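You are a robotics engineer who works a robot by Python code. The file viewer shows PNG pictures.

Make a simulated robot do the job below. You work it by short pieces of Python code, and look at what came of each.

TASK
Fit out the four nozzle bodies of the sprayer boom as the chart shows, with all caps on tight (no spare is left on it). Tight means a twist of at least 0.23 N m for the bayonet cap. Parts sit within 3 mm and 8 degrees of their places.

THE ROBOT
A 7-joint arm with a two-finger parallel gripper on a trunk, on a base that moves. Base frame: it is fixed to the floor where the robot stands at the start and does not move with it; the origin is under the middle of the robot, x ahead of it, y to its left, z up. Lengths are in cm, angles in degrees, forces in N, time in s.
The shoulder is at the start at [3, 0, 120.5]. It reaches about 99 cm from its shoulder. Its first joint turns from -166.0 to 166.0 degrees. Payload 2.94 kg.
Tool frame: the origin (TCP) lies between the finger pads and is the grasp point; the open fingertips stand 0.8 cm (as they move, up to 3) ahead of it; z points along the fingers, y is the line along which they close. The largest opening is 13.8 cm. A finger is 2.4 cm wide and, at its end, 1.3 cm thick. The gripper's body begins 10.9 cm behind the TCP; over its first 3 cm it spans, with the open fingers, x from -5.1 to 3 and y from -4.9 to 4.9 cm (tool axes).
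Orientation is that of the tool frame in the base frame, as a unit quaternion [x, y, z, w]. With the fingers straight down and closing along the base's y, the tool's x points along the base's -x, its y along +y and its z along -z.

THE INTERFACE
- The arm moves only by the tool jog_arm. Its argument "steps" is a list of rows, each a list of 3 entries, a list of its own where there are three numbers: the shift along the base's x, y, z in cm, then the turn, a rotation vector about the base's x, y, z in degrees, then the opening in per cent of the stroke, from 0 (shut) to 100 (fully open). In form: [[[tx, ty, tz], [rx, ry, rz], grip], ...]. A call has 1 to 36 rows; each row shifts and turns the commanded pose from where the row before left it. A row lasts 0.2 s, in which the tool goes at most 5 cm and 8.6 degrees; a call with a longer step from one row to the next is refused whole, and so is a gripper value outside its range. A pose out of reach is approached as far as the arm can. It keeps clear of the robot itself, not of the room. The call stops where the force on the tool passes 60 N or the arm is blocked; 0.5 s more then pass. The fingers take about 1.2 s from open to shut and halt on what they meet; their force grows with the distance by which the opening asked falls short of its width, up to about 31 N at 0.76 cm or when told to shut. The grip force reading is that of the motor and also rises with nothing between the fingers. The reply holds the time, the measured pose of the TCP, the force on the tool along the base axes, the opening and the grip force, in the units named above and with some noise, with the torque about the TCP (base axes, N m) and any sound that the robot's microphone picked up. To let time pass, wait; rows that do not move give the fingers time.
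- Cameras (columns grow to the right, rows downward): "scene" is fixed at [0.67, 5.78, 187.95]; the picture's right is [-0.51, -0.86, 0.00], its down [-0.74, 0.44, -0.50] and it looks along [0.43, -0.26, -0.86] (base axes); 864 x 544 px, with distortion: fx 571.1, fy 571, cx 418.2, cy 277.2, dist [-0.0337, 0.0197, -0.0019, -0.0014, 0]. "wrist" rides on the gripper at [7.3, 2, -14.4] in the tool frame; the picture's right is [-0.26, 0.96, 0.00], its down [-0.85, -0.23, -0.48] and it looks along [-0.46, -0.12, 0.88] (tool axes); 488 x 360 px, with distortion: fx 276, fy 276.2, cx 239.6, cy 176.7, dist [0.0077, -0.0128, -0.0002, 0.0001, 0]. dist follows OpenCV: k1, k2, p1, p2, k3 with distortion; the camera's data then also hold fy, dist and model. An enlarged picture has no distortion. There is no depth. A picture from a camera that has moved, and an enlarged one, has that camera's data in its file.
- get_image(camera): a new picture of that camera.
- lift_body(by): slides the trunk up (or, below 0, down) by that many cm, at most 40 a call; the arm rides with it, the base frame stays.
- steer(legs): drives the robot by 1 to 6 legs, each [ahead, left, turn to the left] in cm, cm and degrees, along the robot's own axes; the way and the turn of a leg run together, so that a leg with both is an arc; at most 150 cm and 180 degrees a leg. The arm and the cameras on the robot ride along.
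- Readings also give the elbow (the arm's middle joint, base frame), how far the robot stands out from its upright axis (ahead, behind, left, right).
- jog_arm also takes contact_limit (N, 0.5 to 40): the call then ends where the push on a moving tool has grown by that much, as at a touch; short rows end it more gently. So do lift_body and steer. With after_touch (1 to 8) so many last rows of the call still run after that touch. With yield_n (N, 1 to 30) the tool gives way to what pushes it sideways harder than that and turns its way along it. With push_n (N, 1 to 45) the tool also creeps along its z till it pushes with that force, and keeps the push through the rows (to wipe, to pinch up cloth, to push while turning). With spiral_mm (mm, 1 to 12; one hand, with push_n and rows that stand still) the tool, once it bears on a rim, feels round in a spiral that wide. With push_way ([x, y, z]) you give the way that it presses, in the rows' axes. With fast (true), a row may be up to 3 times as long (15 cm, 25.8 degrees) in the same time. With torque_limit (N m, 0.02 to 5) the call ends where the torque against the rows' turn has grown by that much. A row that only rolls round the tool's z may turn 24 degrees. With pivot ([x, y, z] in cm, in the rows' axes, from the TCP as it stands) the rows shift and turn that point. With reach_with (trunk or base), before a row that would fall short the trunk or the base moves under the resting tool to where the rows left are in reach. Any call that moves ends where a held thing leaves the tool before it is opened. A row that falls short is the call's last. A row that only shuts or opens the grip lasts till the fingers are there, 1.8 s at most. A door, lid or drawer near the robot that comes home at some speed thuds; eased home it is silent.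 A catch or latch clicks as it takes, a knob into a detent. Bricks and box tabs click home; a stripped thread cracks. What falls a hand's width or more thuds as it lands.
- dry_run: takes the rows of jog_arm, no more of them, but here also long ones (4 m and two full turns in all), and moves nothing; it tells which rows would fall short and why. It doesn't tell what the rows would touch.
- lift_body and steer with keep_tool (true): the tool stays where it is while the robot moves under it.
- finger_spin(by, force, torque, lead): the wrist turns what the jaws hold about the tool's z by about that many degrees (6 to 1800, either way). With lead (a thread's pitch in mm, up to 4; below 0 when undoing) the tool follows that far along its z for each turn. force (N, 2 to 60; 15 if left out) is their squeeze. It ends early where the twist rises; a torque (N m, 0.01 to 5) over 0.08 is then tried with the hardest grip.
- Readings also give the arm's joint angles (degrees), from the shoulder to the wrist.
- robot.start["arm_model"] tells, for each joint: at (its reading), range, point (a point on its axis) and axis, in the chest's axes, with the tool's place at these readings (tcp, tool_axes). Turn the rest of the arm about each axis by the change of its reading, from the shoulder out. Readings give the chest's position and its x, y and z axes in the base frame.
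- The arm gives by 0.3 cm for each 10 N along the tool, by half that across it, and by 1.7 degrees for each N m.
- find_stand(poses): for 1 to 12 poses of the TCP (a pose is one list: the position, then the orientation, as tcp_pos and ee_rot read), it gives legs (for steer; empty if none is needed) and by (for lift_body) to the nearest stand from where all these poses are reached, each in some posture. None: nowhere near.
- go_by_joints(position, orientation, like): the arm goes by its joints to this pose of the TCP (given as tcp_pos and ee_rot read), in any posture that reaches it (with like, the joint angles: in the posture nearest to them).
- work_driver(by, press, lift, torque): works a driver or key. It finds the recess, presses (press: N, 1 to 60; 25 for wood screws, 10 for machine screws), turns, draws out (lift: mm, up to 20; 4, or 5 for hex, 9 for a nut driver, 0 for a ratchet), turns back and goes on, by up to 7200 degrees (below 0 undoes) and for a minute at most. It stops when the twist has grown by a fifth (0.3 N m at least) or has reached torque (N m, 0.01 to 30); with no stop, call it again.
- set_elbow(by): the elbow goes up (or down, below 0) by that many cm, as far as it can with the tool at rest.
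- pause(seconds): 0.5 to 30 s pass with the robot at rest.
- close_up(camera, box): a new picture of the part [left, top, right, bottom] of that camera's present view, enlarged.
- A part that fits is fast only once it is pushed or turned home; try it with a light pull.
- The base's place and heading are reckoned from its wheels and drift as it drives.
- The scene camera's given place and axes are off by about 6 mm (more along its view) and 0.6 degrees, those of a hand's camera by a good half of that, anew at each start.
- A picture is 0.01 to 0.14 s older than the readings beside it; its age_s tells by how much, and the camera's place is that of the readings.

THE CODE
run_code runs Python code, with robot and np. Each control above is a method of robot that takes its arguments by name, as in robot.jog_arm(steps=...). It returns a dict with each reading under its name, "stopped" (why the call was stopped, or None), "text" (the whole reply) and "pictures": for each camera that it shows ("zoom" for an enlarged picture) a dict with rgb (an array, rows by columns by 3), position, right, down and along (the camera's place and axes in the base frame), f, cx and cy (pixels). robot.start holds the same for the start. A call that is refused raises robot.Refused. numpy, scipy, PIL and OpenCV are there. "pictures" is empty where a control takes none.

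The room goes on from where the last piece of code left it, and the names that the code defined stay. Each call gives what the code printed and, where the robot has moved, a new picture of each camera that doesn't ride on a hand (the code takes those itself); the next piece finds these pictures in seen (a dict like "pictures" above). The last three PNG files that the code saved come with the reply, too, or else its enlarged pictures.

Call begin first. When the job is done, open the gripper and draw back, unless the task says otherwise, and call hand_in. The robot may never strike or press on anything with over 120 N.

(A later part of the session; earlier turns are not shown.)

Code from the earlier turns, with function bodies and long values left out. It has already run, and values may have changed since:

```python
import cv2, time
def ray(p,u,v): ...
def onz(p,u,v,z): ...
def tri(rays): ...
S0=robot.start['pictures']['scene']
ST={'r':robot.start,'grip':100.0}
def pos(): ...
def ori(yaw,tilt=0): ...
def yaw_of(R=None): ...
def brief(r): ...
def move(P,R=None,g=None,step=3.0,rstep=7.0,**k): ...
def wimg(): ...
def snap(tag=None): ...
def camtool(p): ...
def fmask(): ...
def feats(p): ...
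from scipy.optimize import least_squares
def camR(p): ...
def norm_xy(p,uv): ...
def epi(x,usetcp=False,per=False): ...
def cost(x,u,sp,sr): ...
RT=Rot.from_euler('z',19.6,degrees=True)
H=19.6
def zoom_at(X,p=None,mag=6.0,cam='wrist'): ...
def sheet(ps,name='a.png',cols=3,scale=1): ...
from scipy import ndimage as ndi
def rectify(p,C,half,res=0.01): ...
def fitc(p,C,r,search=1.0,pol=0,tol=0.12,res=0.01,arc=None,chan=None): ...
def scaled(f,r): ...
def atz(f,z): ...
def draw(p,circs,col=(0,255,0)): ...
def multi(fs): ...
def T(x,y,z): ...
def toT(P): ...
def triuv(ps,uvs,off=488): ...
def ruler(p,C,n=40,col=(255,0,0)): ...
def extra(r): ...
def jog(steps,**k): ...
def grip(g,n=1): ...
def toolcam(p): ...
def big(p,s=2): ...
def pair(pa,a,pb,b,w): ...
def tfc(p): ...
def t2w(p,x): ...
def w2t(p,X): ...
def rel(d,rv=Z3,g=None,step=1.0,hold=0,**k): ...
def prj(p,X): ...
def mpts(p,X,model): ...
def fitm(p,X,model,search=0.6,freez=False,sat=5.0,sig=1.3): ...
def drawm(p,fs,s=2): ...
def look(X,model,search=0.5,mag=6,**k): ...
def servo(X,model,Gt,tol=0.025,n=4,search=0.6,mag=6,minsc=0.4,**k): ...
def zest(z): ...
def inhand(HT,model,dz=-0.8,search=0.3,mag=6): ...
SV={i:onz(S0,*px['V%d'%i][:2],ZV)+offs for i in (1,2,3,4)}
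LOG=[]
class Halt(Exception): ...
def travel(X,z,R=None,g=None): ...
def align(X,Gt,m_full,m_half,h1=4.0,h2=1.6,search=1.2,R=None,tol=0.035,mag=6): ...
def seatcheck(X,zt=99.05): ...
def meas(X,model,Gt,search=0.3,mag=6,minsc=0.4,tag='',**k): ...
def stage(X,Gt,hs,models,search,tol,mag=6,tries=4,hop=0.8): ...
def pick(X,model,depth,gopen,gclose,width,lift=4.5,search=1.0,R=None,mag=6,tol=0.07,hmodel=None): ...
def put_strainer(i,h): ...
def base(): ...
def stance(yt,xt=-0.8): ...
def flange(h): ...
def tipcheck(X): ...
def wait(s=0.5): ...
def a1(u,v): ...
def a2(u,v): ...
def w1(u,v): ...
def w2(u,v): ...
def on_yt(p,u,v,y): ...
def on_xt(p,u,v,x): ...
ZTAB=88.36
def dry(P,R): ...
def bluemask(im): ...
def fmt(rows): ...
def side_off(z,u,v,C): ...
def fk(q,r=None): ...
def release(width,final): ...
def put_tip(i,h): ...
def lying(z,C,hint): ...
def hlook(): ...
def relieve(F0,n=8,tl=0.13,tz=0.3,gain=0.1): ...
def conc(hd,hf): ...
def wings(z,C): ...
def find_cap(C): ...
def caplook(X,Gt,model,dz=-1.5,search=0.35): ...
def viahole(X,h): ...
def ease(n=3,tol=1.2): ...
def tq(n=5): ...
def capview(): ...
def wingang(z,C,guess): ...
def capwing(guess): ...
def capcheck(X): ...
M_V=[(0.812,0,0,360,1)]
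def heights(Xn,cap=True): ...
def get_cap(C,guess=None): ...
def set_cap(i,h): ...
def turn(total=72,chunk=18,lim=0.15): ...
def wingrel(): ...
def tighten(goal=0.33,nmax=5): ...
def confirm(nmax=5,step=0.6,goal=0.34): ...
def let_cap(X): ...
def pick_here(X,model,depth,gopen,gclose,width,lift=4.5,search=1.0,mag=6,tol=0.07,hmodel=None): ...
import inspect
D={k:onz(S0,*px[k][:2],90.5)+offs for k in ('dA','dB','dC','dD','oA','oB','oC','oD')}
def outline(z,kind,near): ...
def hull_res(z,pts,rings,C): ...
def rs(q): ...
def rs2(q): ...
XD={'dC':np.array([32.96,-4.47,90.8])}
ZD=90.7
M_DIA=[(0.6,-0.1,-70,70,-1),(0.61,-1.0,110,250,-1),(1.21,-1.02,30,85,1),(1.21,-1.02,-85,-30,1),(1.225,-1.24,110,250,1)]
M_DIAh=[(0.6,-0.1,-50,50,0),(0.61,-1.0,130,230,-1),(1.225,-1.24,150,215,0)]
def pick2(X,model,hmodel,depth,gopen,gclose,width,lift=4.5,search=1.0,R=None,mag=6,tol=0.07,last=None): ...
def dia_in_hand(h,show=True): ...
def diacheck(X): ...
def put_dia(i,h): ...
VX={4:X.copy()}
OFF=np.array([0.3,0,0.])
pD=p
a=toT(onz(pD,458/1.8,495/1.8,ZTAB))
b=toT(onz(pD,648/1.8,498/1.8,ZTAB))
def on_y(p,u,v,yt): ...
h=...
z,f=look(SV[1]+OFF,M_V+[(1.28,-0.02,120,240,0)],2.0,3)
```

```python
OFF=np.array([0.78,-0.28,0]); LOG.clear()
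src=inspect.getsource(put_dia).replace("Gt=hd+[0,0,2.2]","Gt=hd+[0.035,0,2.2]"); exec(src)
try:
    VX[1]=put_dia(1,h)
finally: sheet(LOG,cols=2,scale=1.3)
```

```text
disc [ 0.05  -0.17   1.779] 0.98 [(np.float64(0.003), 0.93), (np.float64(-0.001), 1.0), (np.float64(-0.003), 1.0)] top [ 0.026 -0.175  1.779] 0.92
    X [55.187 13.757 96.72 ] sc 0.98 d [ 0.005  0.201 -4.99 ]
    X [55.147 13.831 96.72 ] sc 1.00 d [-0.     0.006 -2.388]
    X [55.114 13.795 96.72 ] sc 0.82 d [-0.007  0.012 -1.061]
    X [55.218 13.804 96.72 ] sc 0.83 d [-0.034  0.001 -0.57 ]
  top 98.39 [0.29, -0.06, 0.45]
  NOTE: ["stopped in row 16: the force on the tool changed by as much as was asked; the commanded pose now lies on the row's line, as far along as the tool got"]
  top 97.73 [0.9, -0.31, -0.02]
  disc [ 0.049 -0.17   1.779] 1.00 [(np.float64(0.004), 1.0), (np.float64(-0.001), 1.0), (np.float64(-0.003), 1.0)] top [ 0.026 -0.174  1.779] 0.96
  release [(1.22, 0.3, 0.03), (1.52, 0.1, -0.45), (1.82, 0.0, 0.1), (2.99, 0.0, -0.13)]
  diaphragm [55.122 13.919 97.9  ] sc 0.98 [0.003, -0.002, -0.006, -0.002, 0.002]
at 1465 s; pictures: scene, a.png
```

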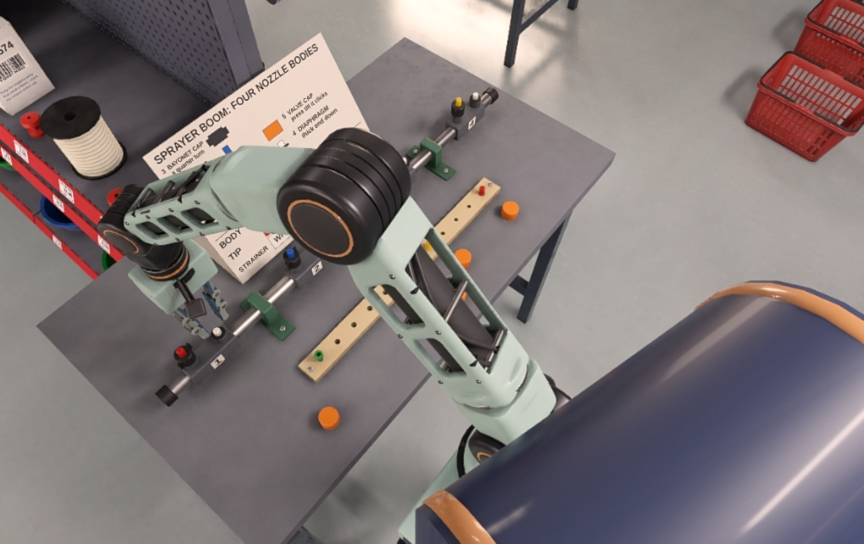

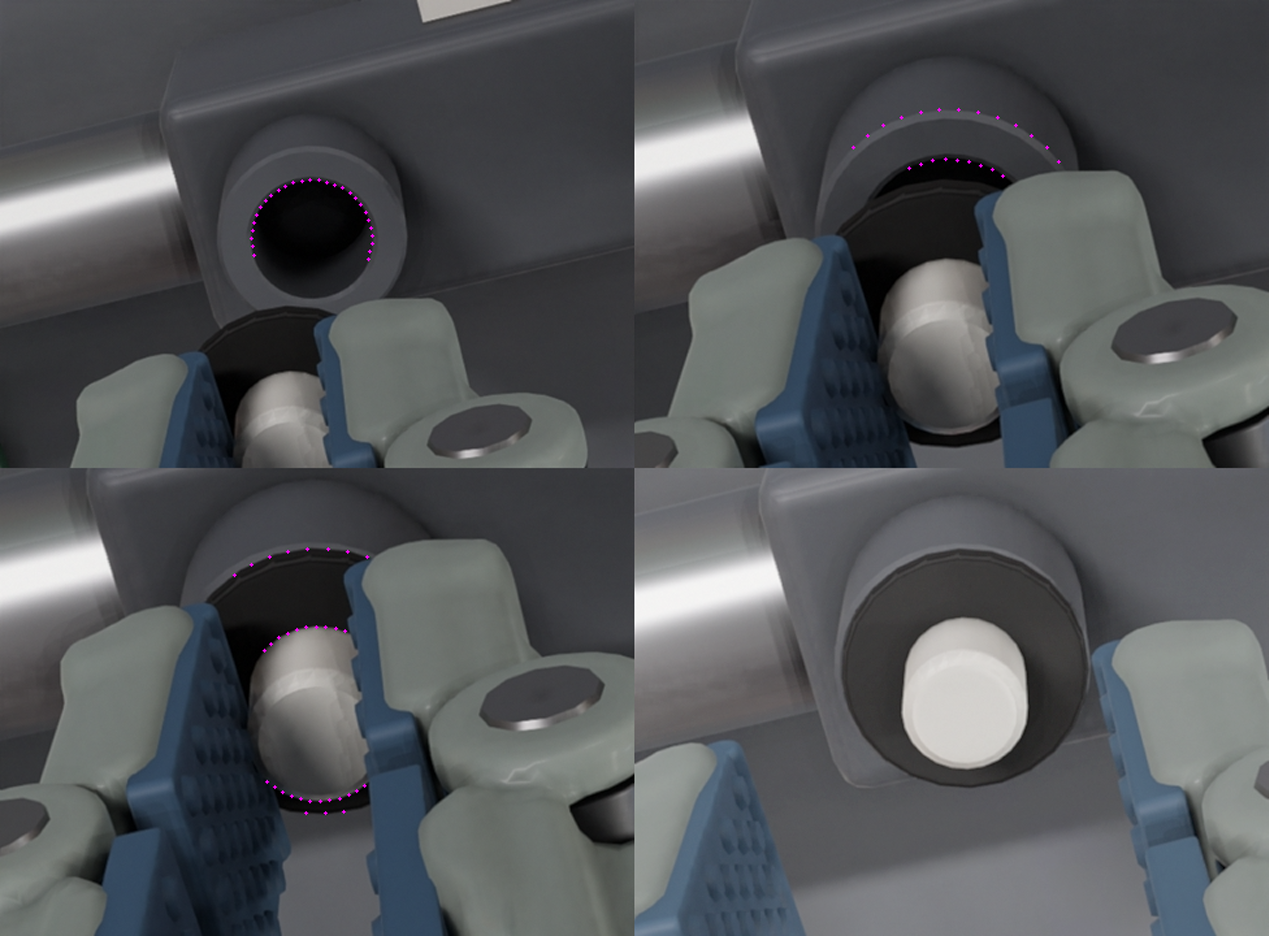

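```python
stance(-24,-2.0)
Xo=D['oA']+[0.6,0.8,0]+np.array([0.5,-0.4,0])
travel(Xo,99,g=65)
VW=[]
for off in [(0,0,0),(-3,0,0),(7,0,0),(2,7,0),(2,-7,0),(0,0,-3.5)]:
    r=move(np.r_[Xo[:2],99]+RT.apply(off),ori(H)); p=snap(); VW.append(zoom_at(Xo-[0,0,1],p,4.5))
print(brief(r)); sheet(VW,cols=3)
```

```text
base (array([ -1.978, -23.859]), 19.2) [] t 1469.6 pos [ 47.45 -13.76 109.8 ] ypr [19.23  0.32 -0.17] F [0.3, 0.5, 0.4] T [-0.03, -0.02, 0.01] open 2.99 gf 0.2 stop None
t 1483.3 pos [34.37  4.35 95.34] ypr [19.23  0.11 -0.02] F [0.2, 0.4, 0.1] T [0.0, 0.05, 0.02] open 9.01 gf 0.2 stop None
at 1484 s; pictures: scene, a.png
```

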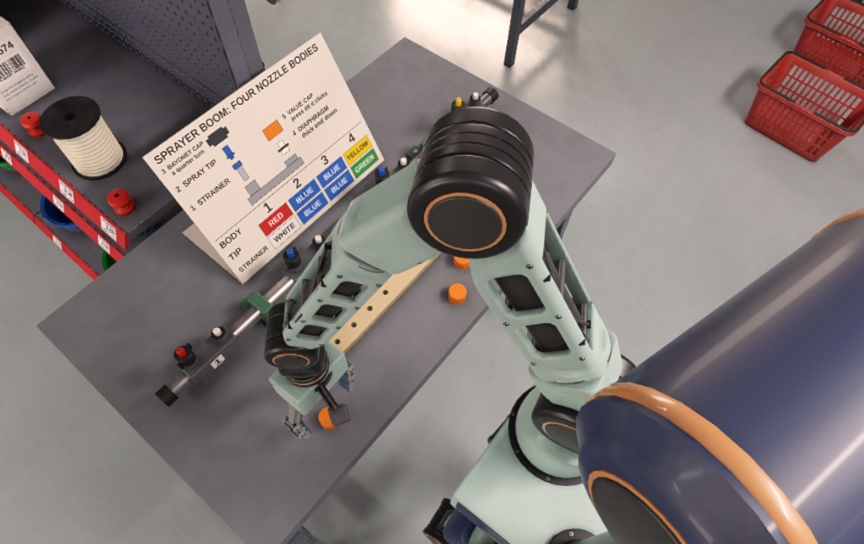

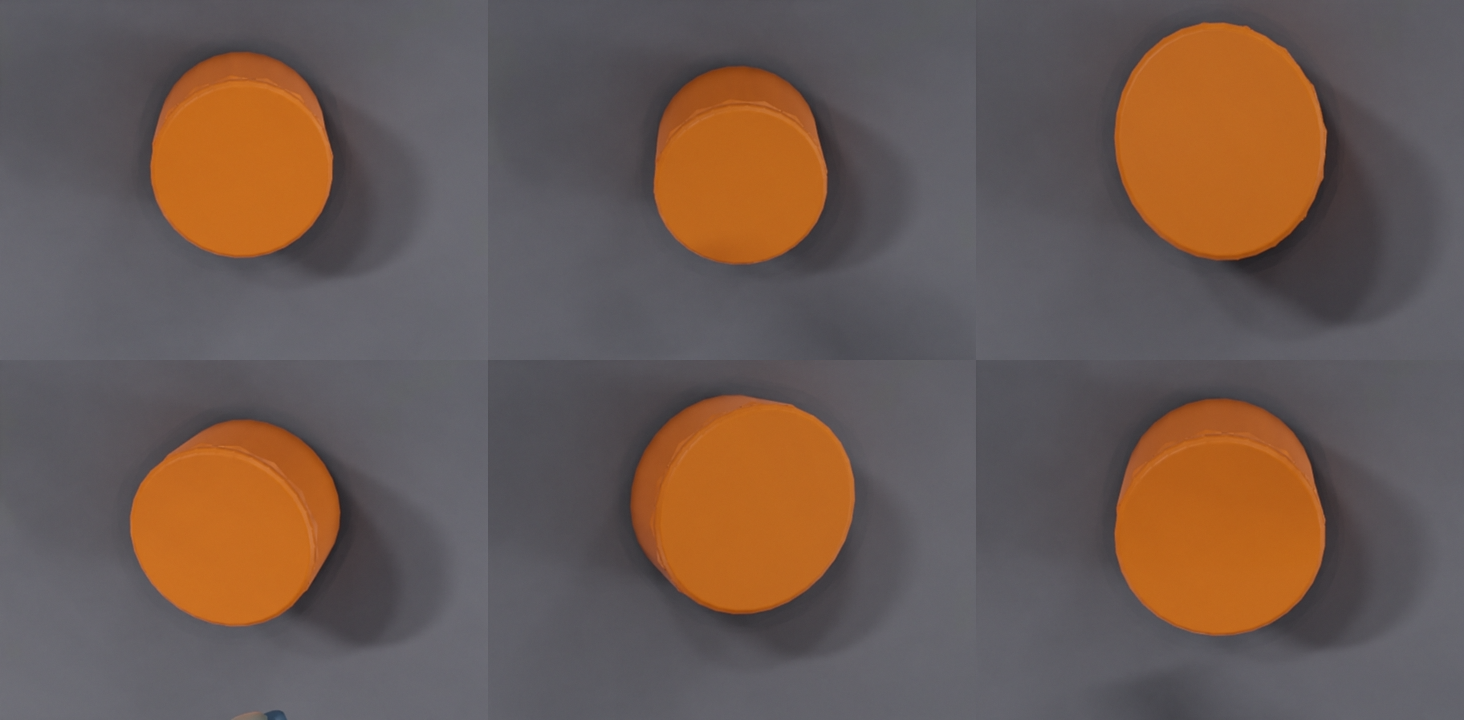

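```python
def omask(z):
    a=cv2.GaussianBlur(z['rgb'].astype(np.float32),(0,0),0.7); return (a[...,0]-a[...,2])
def ooutline(z,near):
    m=omask(z)>62; lab,n=ndi.label(m); u,v=prj(z,near)
    best=max(range(1,n+1),key=lambda i:(lab==i).sum()/(1+np.hypot(*(np.array(ndi.center_of_mass(lab==i))-[v,u]))/60)**2)
    m=ndi.binary_fill_holes(lab==best); return max(cv2.findContours(m.astype(np.uint8),cv2.RETR_EXTERNAL,cv2.CHAIN_APPROX_NONE)[0],key=len)[:,0].astype(float)
OO=[ooutline(z,Xo)[::6] for z in VW]
def rs(q):
    return np.concatenate([hull_res(z,c,[(q[0],q[1]-0.04),(q[0],q[2])],q[3+2*i:5+2*i]) for i,(z,c) in enumerate(zip(VW,OO))]+[(q[3:].reshape(-1,2)-q[3:].reshape(-1,2).mean(0)).ravel()*20])
s=least_squares(rs,np.r_[1.65,90.7,88.4,np.tile(Xo[:2],6)],loss='cauchy',diff_step=1e-4,f_scale=2); print(s.x[:3],s.x[3:].reshape(-1,2),np.std(s.fun))
Co=s.x[3:].reshape(-1,2).mean(0); print(Co-D['oA'][:2])
```

```text
[ 1.677 91.315 89.058] [[33.726  4.327]
 [33.749  4.467]
 [33.849  4.54 ]
 [33.813  4.574]
 [33.72   4.2  ]
 [33.729  4.349]] 0.5909139135679767
[0.45  0.388]
at 1484 s; pictures: none, as the robot has not moved
```

```python
ZO=90.8
for it in range(3):
    def rs(q):
        return np.concatenate([hull_res(z,c,[(q[0],ZO-0.05),(q[0],ZO-0.2),(q[1],ZO-q[2])],q[3+2*i:5+2*i]) for i,(z,c) in enumerate(zip(VW,OO))])
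    s=least_squares(rs,np.r_[1.7,1.65,2.4,np.tile(Co,6)],loss='cauchy',diff_step=3e-4,f_scale=2); cs=s.x[3:].reshape(-1,2)
    Y,e=tri([(np.array(z['position']),(np.r_[c,ZO]-z['position'])/np.linalg.norm(np.r_[c,ZO]-z['position'])) for z,c in zip(VW,cs)]); print(ZO,s.x[:3],np.std(s.fun),Y,np.round(e,2)); ZO=Y[2]
ims=[]
for z,c in list(zip(VW,cs))[::2][:2]+[(VW[5],cs[5])]:
    im=np.ascontiguousarray(big(z,2.5)); th=np.radians(np.arange(0,360,8.))
    for (r_,dz),col in zip([(s.x[0],-0.05),(s.x[1],-s.x[2])],[(0,0,255),(0,255,0)]):
        for a,b in (prj(z,np.r_[c,ZO]+np.c_[r_*np.cos(th),r_*np.sin(th),0*th+dz])+.5)*2.5-.5: cv2.circle(im,(int(a),int(b)),1,col,-1)
    ims.append(im[20:740,290:930])
sheet(ims,cols=3)
```

```text
90.8 [1.72  1.708 2.356] 0.555231426030779 [33.88   4.415 90.87 ] [0.08 0.1  0.09 0.09 0.13 0.05]
90.869794730317 [1.715 1.702 2.349] 0.544101566945215 [33.88   4.415 90.87 ] [0.08 0.1  0.09 0.09 0.13 0.05]
90.86967866656904 [1.715 1.702 2.349] 0.544119270243404 [33.88   4.415 90.87 ] [0.08 0.1  0.09 0.09 0.13 0.05]
at 1484 s; pictures: a.png
```

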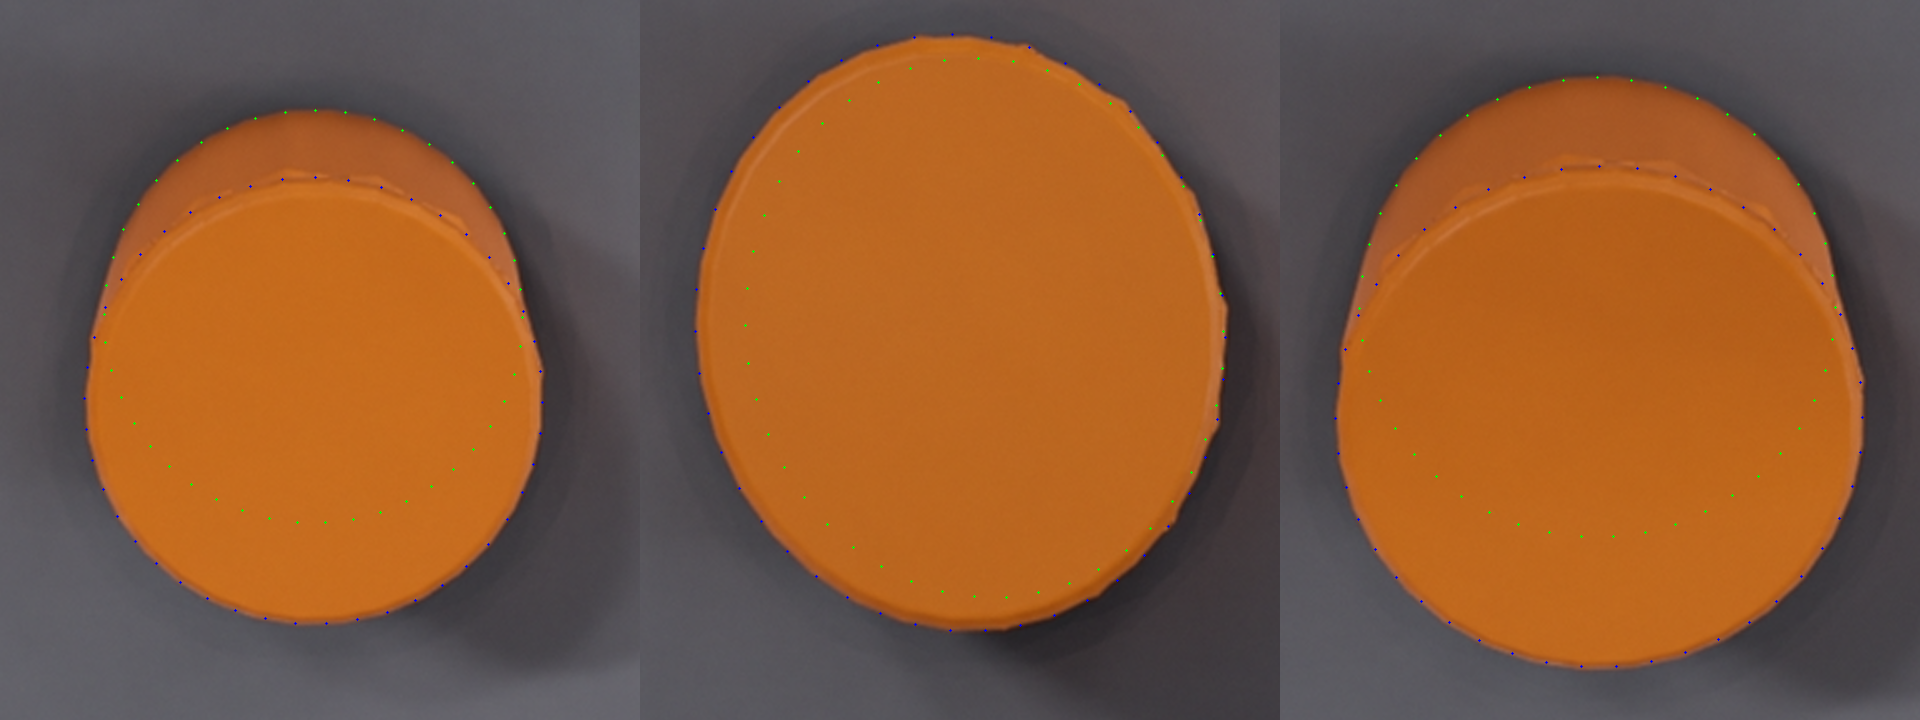

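```python
ZO=90.87
M_O=[(1.715,-0.05,-80,80,0),(1.70,-2.35,110,250,0)]
M_Oh=[(1.715,-0.05,-35,35,0),(1.70,-2.35,145,230,0)]
YO=H+90
try:
    h=pick2([33.88,4.415,ZO],M_O,M_Oh,1.55,38,17,3.4,lift=3.5,R=ori(YO),mag=4,last=[(1.715,-0.05,-60,60,0),(1.70,-2.35,125,240,0)])
finally: sheet(LOG,cols=3,scale=1.2)
```

```text
h2.0 X [34.041  4.622 90.87 ] sc 0.95 d [-0.056  0.262 -2.044]
   h0.6 X [34.121  4.732 90.87 ] sc 0.95 d [ 0.015 -0.156 -0.486]
   h-1.6 X [33.984  4.56  90.87 ] sc 0.95 d [0.099 0.052 1.455]
   again X [34.137  4.649 90.87 ] sc 0.96 d [-0.032  0.06   1.394]
  gripped t 1499.1 pos [34.01  4.46 91.72] ypr [109.63  -0.07   0.09] F [-0.1, -0.3, 0.4] T [0.01, 0.01, -0.01] open 3.37 gf 29.7 stop None
  before [-0.01  -0.154  0.876] in hand [-0.014 -0.182  0.876] sc 0.92 [(np.float64(0.008), 0.78), (np.float64(0.003), 1.0)] open 3.37
at 1502 s; pictures: scene, a.png
```

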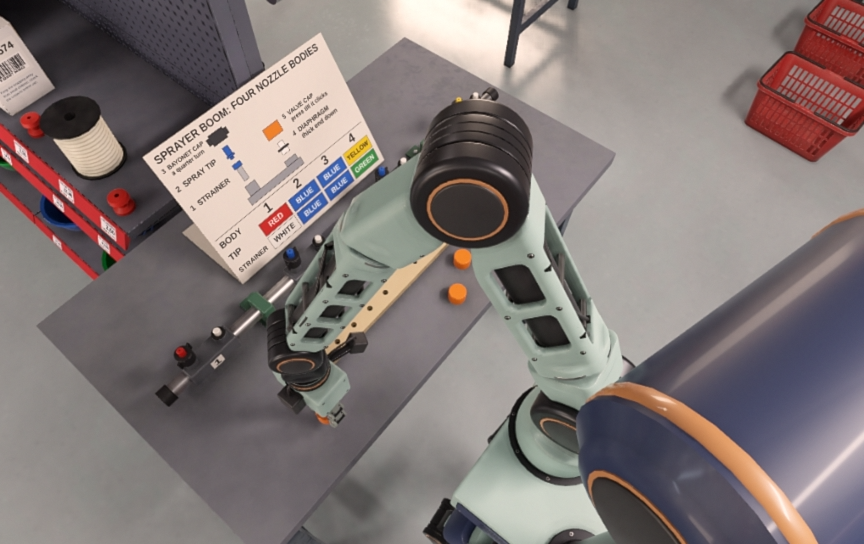

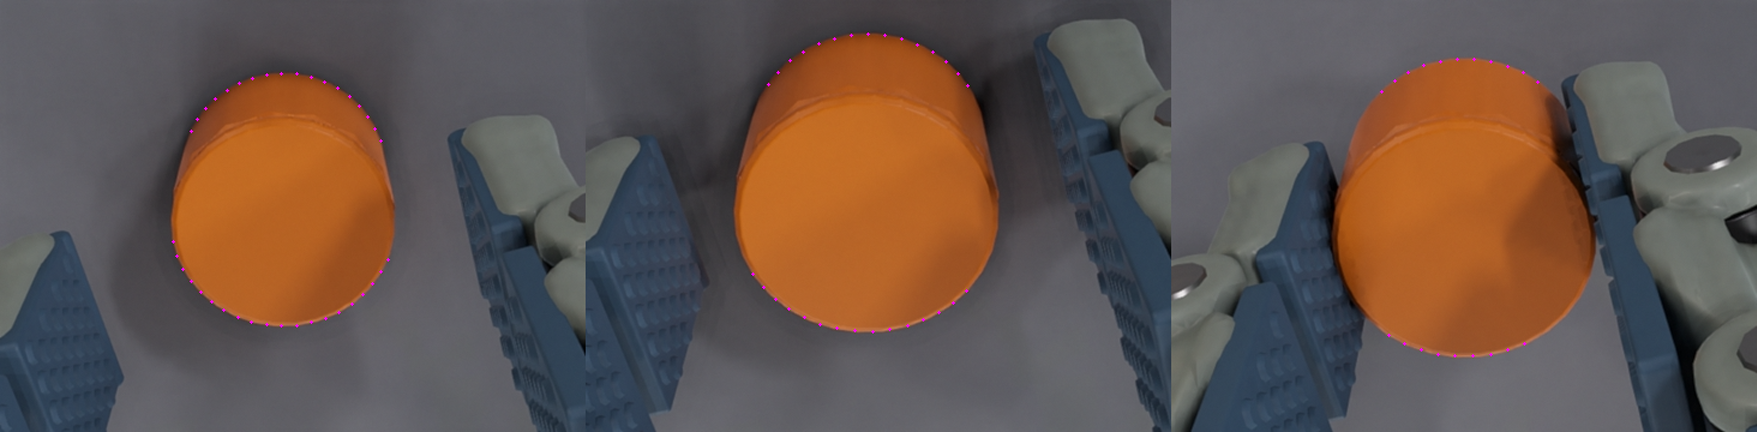

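```python
ZV2=96.66
M_VD=[(1.225,0,100,260,1),(0.61,0.24,110,250,-1),(0.6,1.14,-70,70,-1)]
M_VDh=[(1.225,0,115,245,1),(0.61,0.24,130,230,-1)]
M_VDl=[(1.225,0,135,225,1)]
LOG.clear(); Gt=h+[0,0,2.35]; X=np.r_[(SV[1]+OFF)[:2],ZV2]
travel(X,X[2]+Gt[2]+10,ori(YO))
X,z,f=meas(X,M_VD,Gt,1.3,4); LOG.append(drawm(z,f,1)); d=f['d']; print(f['off'])
for hh,m in ((6.0,M_VDh),(3.5,M_VDl)):
    r=rel([d[0],d[1],d[2]+hh],step=0.6,contact_limit=4)
    X,z,f=meas(X,m,Gt,0.3,5); LOG.append(drawm(z,f,1)); d=f['d']; print(f['off'])
sheet(LOG,cols=3,scale=1.2)
```

```text
X [55.535 13.97  96.66 ] sc 0.98 d [ 0.252  0.05  -9.94 ]
[(np.float64(0.013), 0.93), (np.float64(-0.0), 1.0), (np.float64(0.009), 1.0)]
    X [55.392 13.984 96.66 ] sc 0.96 d [ 0.06  -0.014 -5.967]
[(np.float64(0.003), 0.82), (np.float64(-0.002), 1.0)]
    X [55.466 14.073 96.66 ] sc 0.93 d [-0.02  -0.01  -3.529]
[(np.float64(-0.0), 0.83)]
at 1511 s; pictures: scene, a.png
```

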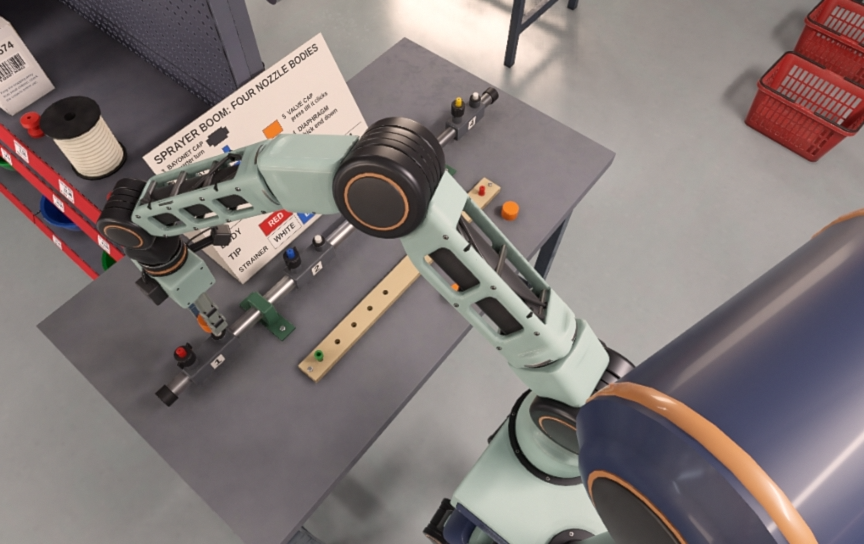

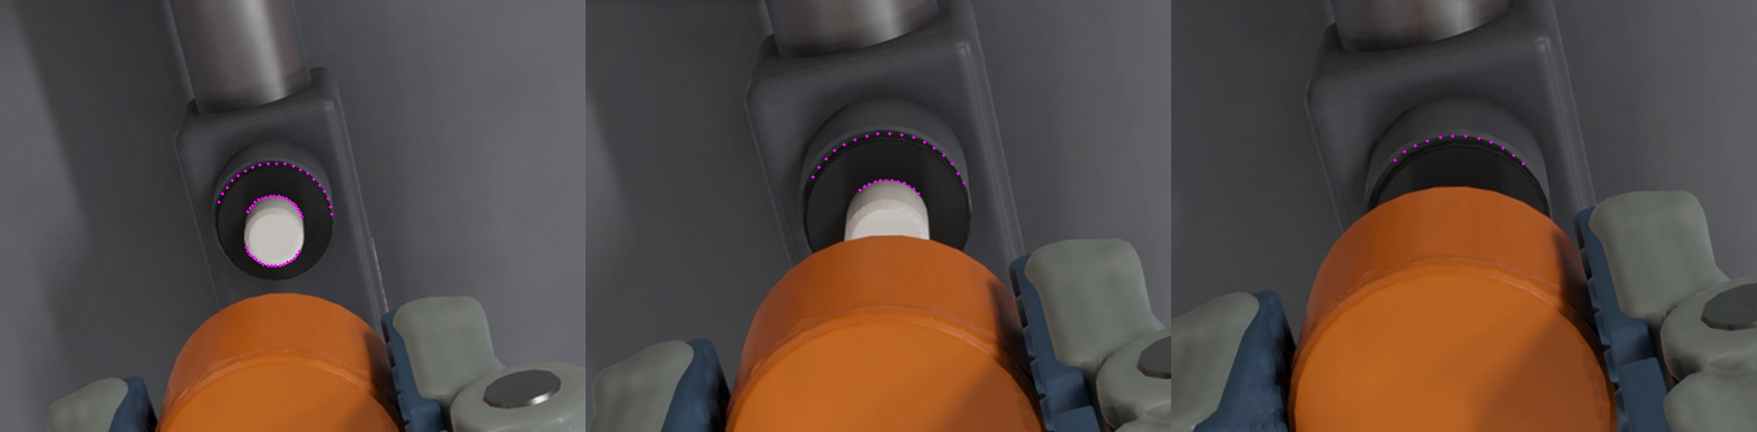

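```python
LOG.clear()
r=rel([d[0],d[1],d[2]+2.4],step=0.4,contact_limit=4)
X,z,f=meas(X,[(1.225,0,150,210,1)],Gt,0.15,6); LOG.append(drawm(z,f,1)); d=f['d']; print(f['off'])
if np.hypot(*d[:2])<0.12:
    r=rel([d[0]*0.6,d[1]*0.6,d[2]+0.6],step=0.2,contact_limit=4); p=snap(); print('bottom over socket top %.2f'%(zest(p)-Gt[2]-ZV2),ST['r']['mean force'])
    LOG.append(zoom_at(t2w(p,h+[0,0,2]),p,4)['rgb'])
    if not r['stopped']:
        r=rel([0,0,-1.8],step=0.06,contact_limit=3); p=snap(); print('bottom over socket top %.2f'%(zest(p)-Gt[2]-ZV2),ST['r']['mean force'])
        z,f,h2=inhand(h,M_Oh,mag=4); print(h2); LOG.append(drawm(z,f,1))
sheet(LOG,cols=3,scale=1.2)
```

```text
X [55.532 14.07  96.66 ] sc 0.93 d [ 0.089  0.005 -2.459]
[(np.float64(-0.0), 1.0)]
bottom over socket top 0.31 [0.06, 0.34, -0.52]
  NOTE: ["stopped in row 14: the force on the tool changed by as much as was asked; the commanded pose now lies on the row's line, as far along as the tool got"]
bottom over socket top -0.19 [0.2, 0.01, 0.08]
[-0.005 -0.171  0.876]
at 1520 s; pictures: scene, a.png
```

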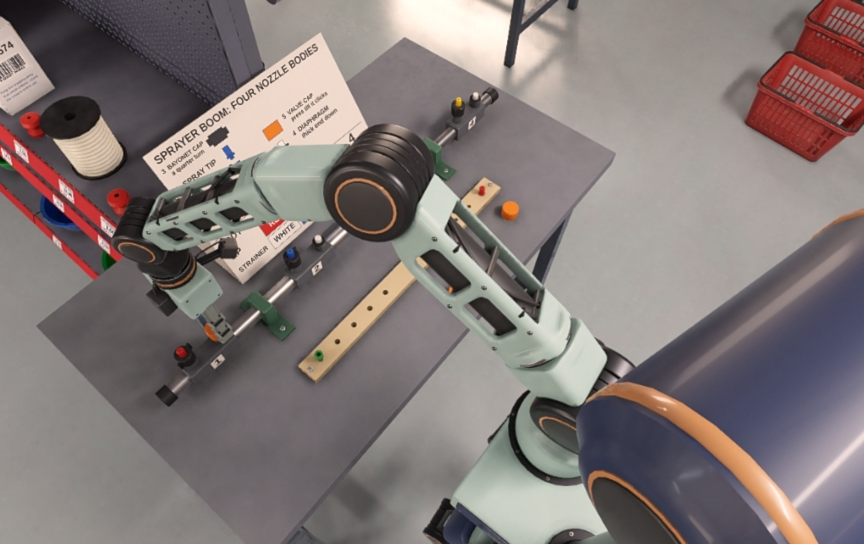

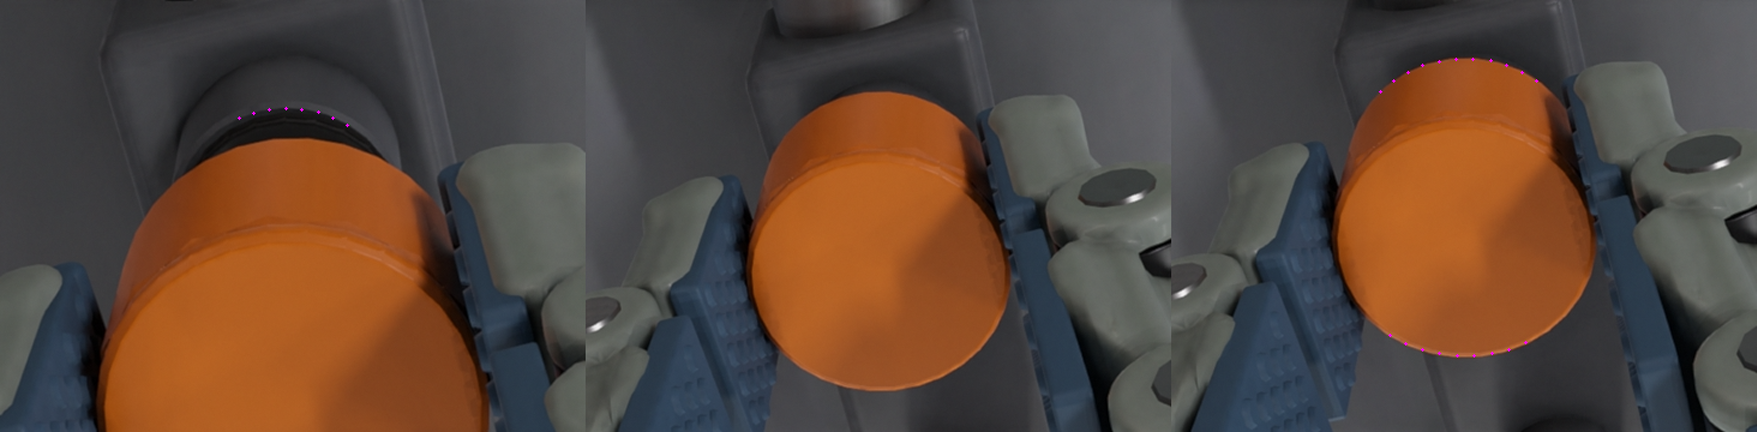

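```python
def depth(): 
    r=wait(0.8); p=wimg(); p['tcp']=pos(); return zest(p)-Gt[2]-ZV2, np.array(r['mean force']), r['wrist_torque']
for k in range(5):
    r=rel([0,0,-0.12],step=0.04,contact_limit=12); dd,F,Tq=depth(); print('%.2f'%dd,toT(F),Tq,r['opening'])
    if F[2]>9: break
```

```text
-0.35 [0.083 0.204 0.77 ] [0.04, 0.02, -0.02] 3.37
-0.43 [0.173 0.098 0.05 ] [0.01, 0.02, 0.01] 3.37
-0.56 [ 0.019 -0.155  0.2  ] [0.02, -0.03, 0.01] 3.37
-0.61 [ 0.075 -0.058  0.06 ] [0.0, 0.03, 0.0] 3.37
-0.93 [-0.446  0.446  0.09 ] [0.01, 0.0, 0.02] 3.37
at 1528 s; pictures: scene
```

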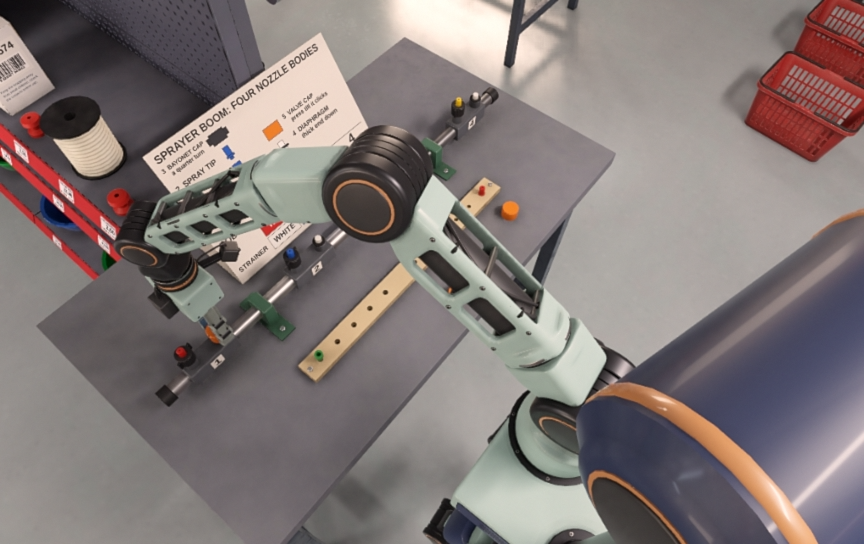

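```python
for k in range(8):
    r=rel([0,0,-0.12],step=0.04,contact_limit=15); dd,F,Tq=depth(); print('%.2f'%dd,toT(F),Tq,r['opening'])
    if F[2]>14 or any('click' in s for s in extra(r)): break
LOG.clear(); z,f,h2=inhand(h,M_Oh,mag=4); print(h2); sheet([drawm(z,f,1)],cols=1,scale=1.5)
```

```text
-0.92 [-0.101  0.312 -0.04 ] [-0.01, 0.0, 0.01] 3.37
-1.07 [ 0.129 -0.322  0.23 ] [0.01, 0.02, -0.01] 3.37
-1.08 [-1.453  1.345  4.28 ] [0.07, 0.04, 0.03] 3.37
-1.08 [-0.791  0.313  6.38 ] [0.03, 0.01, -0.01] 3.37
-1.08 [-0.901  0.331  6.01 ] [-0.03, 0.02, -0.03] 3.37
-1.06 [1.15  0.726 9.62 ] [-0.01, 0.01, 0.01] 3.37
  NOTE: ['heard: snap']
-1.04 [-1.09  -0.111 11.82 ] [0.02, -0.03, 0.01] 3.37
-1.04 [-2.461  0.6   15.18 ] [0.02, -0.02, -0.04] 3.37
[-0.016 -0.189  0.876]
at 1541 s; pictures: scene, a.png
```

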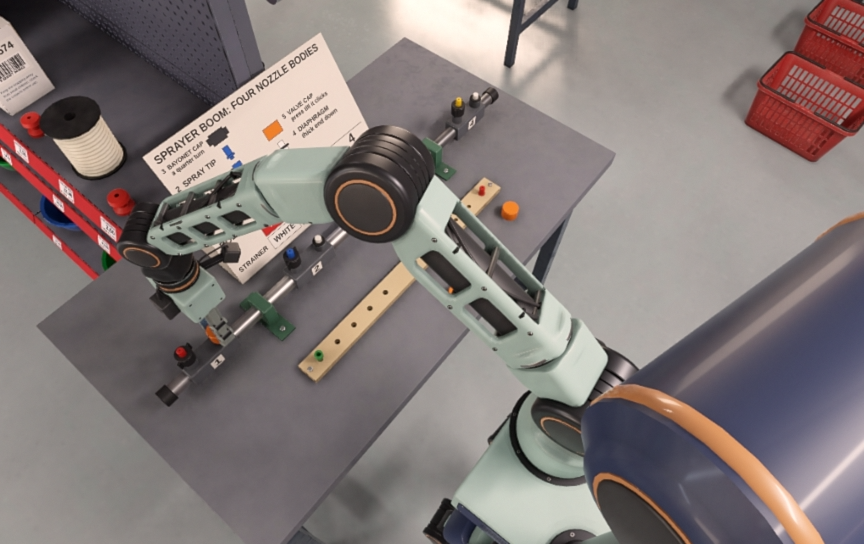

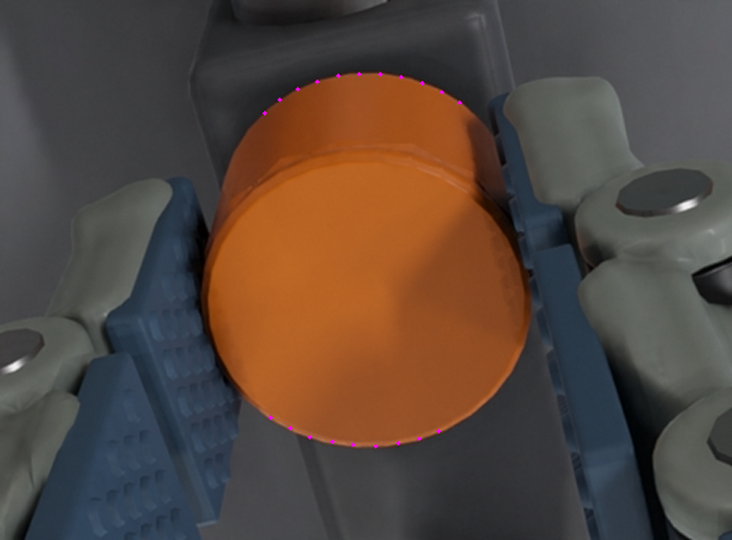

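```python
def unload_pull():
    for k in range(8):
        F=np.array(wait(0.6)['mean force'])
        if F[2]<-1.8: break
        rel([F[0]*0.008,F[1]*0.008,float(np.clip((F[2]+2.6)*0.028,0.04,0.3))],step=0.05)
    dd,F,Tq=depth(); print('  pulling: depth %.2f'%dd,toT(F)); held=F[2]<-1.2
    rel([0,0,float(np.clip(F[2]*0.03,-0.15,0))],step=0.05); dd,F,Tq=depth(); print('  at rest: depth %.2f'%dd,toT(F))
    return held
def ocheck(X):
    p=snap(); z=zoom_at([X[0],X[1],97],p,4); f=fitm(z,[X[0],X[1],97.95],M_O,0.5); f2=fitm(z,f['C'],M_O,0.03,freez=True); print('  valve cap',f['C'],'sc %.2f'%f['score'],'free z %.2f'%f2['C'][2])
    z['rgb']=np.clip(255*(z['rgb']/255.)**0.7,0,255).astype(np.uint8); return z['rgb']
held=unload_pull(); print(held)
if held:
    release(3.37,38); rel([0,0,5],step=0.8); LOG.clear(); LOG.append(ocheck(X))
    move(np.r_[X[:2],107]-RT.apply([16,0,0]),ori(H),g=70); LOG.append(ocheck(X)); sheet(LOG,cols=2,scale=1.5)
```

```text
pulling: depth -0.99 [-0.506  0.159 -2.53 ]
  at rest: depth -0.99 [-0.848  0.122 -2.92 ]
True
  release [(3.37, 10.8, -3.01), (3.37, 0.3, 0.29), (3.68, 0.2, 0.15), (3.97, 0.0, -0.13), (5.28, 0.0, 0.17)]
  valve cap [55.417 14.139 97.95 ] sc 0.98 free z 98.02
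  valve cap [55.525 13.939 97.95 ] sc 0.99 free z 98.10
at 1564 s; pictures: scene, a.png
```

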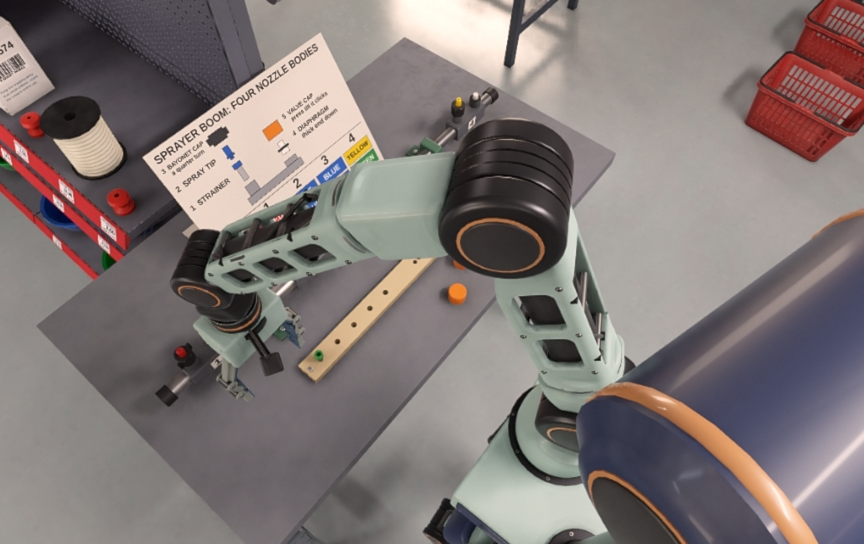

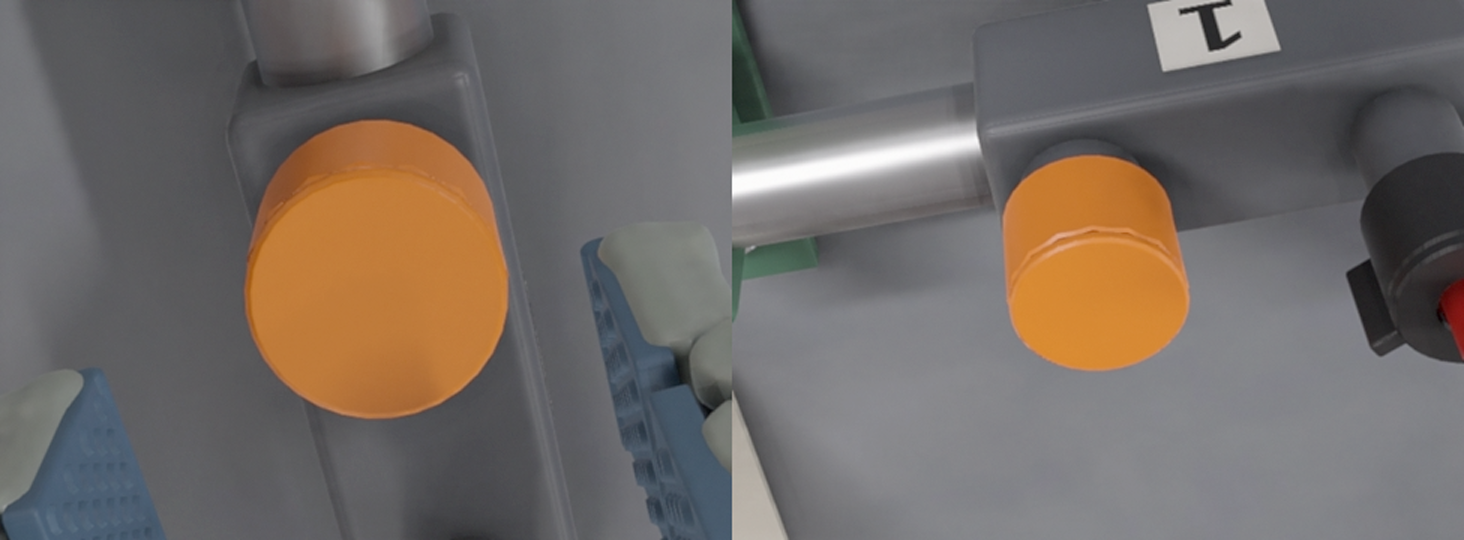

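```python
def put_ocap(i,h):
    global Gt
    Gt=h+[0,0,2.35]; X=np.r_[(SV[i]+OFF)[:2],ZV2]
    travel(X,X[2]+Gt[2]+10,ori(YO))
    X,z,f=meas(X,M_VD,Gt,1.4,4,minsc=0.7); LOG.append(drawm(z,f,1)); d=f['d']
    for hh,m,s_ in ((6.0,M_VDh,0.3),(3.5,M_VDl,0.25),(2.45,[(1.225,0,150,210,1)],0.2)):
        r=rel([d[0],d[1],d[2]+hh],step=0.5,contact_limit=4)
        if r['stopped']: raise Halt('met')
        X,z,f=meas(X,m,Gt,s_,5); d=f['d']
    LOG.append(drawm(z,f,1))
    if np.hypot(*d[:2])>0.16: raise Halt('off centre')
    r=rel([d[0]*0.7,d[1]*0.7,d[2]+0.6],step=0.2,contact_limit=4)
    if r['stopped']: raise Halt('met knob')
    r=rel([0,0,-1.5],step=0.06,contact_limit=4); dd,F,Tq=depth(); print('  %.2f'%dd,toT(F))
    return X,press_home()
def press_home():
    snapped=False
    for k in range(22):
        r=rel([0,0,-0.12],step=0.04,contact_limit=15); snapped|=any('snap' in s for s in extra(r))
        dd,F,Tq=depth(); snapped|=any('snap' in s for s in extra(ST['r'])); print('  %.2f'%dd,toT(F),r['opening'])
        if dd>-0.7 and F[2]>5: raise Halt('stuck high')
        if snapped and F[2]>12 or F[2]>22: break
    return snapped
def finish_ocap(X):
    held=unload_pull(); print('  held',held)
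    if not held: raise Halt('not held')
    release(3.37,38); rel([0,0,5],step=0.8); LOG.append(ocheck(X))
    move(np.r_[X[:2],107]-RT.apply([16,0,0]),ori(H),g=70); LOG.append(ocheck(X))
def get_ocap(C,search=1.2):
    return pick2(np.r_[C[:2],ZO],M_O,M_Oh,1.55,38,17,3.4,lift=3.5,R=ori(H),mag=4,search=search,last=[(1.715,-0.05,-60,60,0),(1.70,-2.35,125,240,0)])
OFF=np.r_[(X-SV[1])[:2],0]; print(OFF)
try:
    h=get_ocap(D['oB']+[0.6,0.5,0])
    X,sn=put_ocap(2,h); print('snapped',sn)
    if sn: finish_ocap(X)
finally: sheet(LOG,cols=4)
```

```text
[ 1.192 -0.06   0.   ]
   h2.0 X [ 42.363 -28.113  90.87 ] sc 0.97 d [-0.548  0.036 -1.942]
   h0.6 X [ 42.371 -28.105  90.87 ] sc 0.97 d [ 0.01  -0.05  -0.688]
   h-1.6 X [ 42.349 -28.143  90.87 ] sc 0.95 d [ 0.035 -0.051  1.716]
  gripped t 1576.0 pos [ 42.26 -27.89  91.37] ypr [19.45  0.28  0.3 ] F [-0.7, -0.4, 0.5] T [-0.02, -0.01, 0.0] open 3.35 gf 28.5 stop None
  before [ 0.051 -0.209  0.554] in hand [ 0.044 -0.179  0.554] sc 0.96 [(np.float64(0.007), 1.0), (np.float64(0.004), 1.0)] open 3.35
    X [63.307 -9.638 96.66 ] sc 0.99 d [ -0.701  -0.109 -10.111]
    X [63.349 -9.692 96.66 ] sc 0.97 d [-0.103 -0.099 -5.891]
    X [63.32  -9.706 96.66 ] sc 0.97 d [ 0.039  0.058 -3.686]
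    X [63.29  -9.714 96.66 ] sc 0.96 d [-0.071  0.013 -2.375]
  -0.91 [-0.117 -0.001 -0.27 ]
  -1.03 [ 0.357 -0.159 -0.13 ] 3.35
  -1.03 [0.642 1.385 2.37 ] 3.35
  -1.04 [0.294 0.617 4.34 ] 3.35
  -1.06 [-0.214  0.681  6.36 ] 3.35
  NOTE: ['heard: snap']
  -1.04 [ 0.149  0.955 10.66 ] 3.35
  -1.04 [-0.532  0.413 12.19 ] 3.35
snapped True
  pulling: depth -1.01 [-0.219  0.428 -5.15 ]
  at rest: depth -1.01 [-1.023  0.109 -0.38 ]
  held True
  release [(3.35, 10.7, 0.02), (3.35, 1.8, 0.27), (3.67, 0.1, 0.25), (3.97, 0.0, 0.14), (5.29, 0.0, -0.13)]
  valve cap [63.249 -9.489 97.95 ] sc 0.97 free z 98.08
  valve cap [63.211 -9.897 97.95 ] sc 0.99 free z 97.99
at 1631 s; pictures: scene, a.png
```

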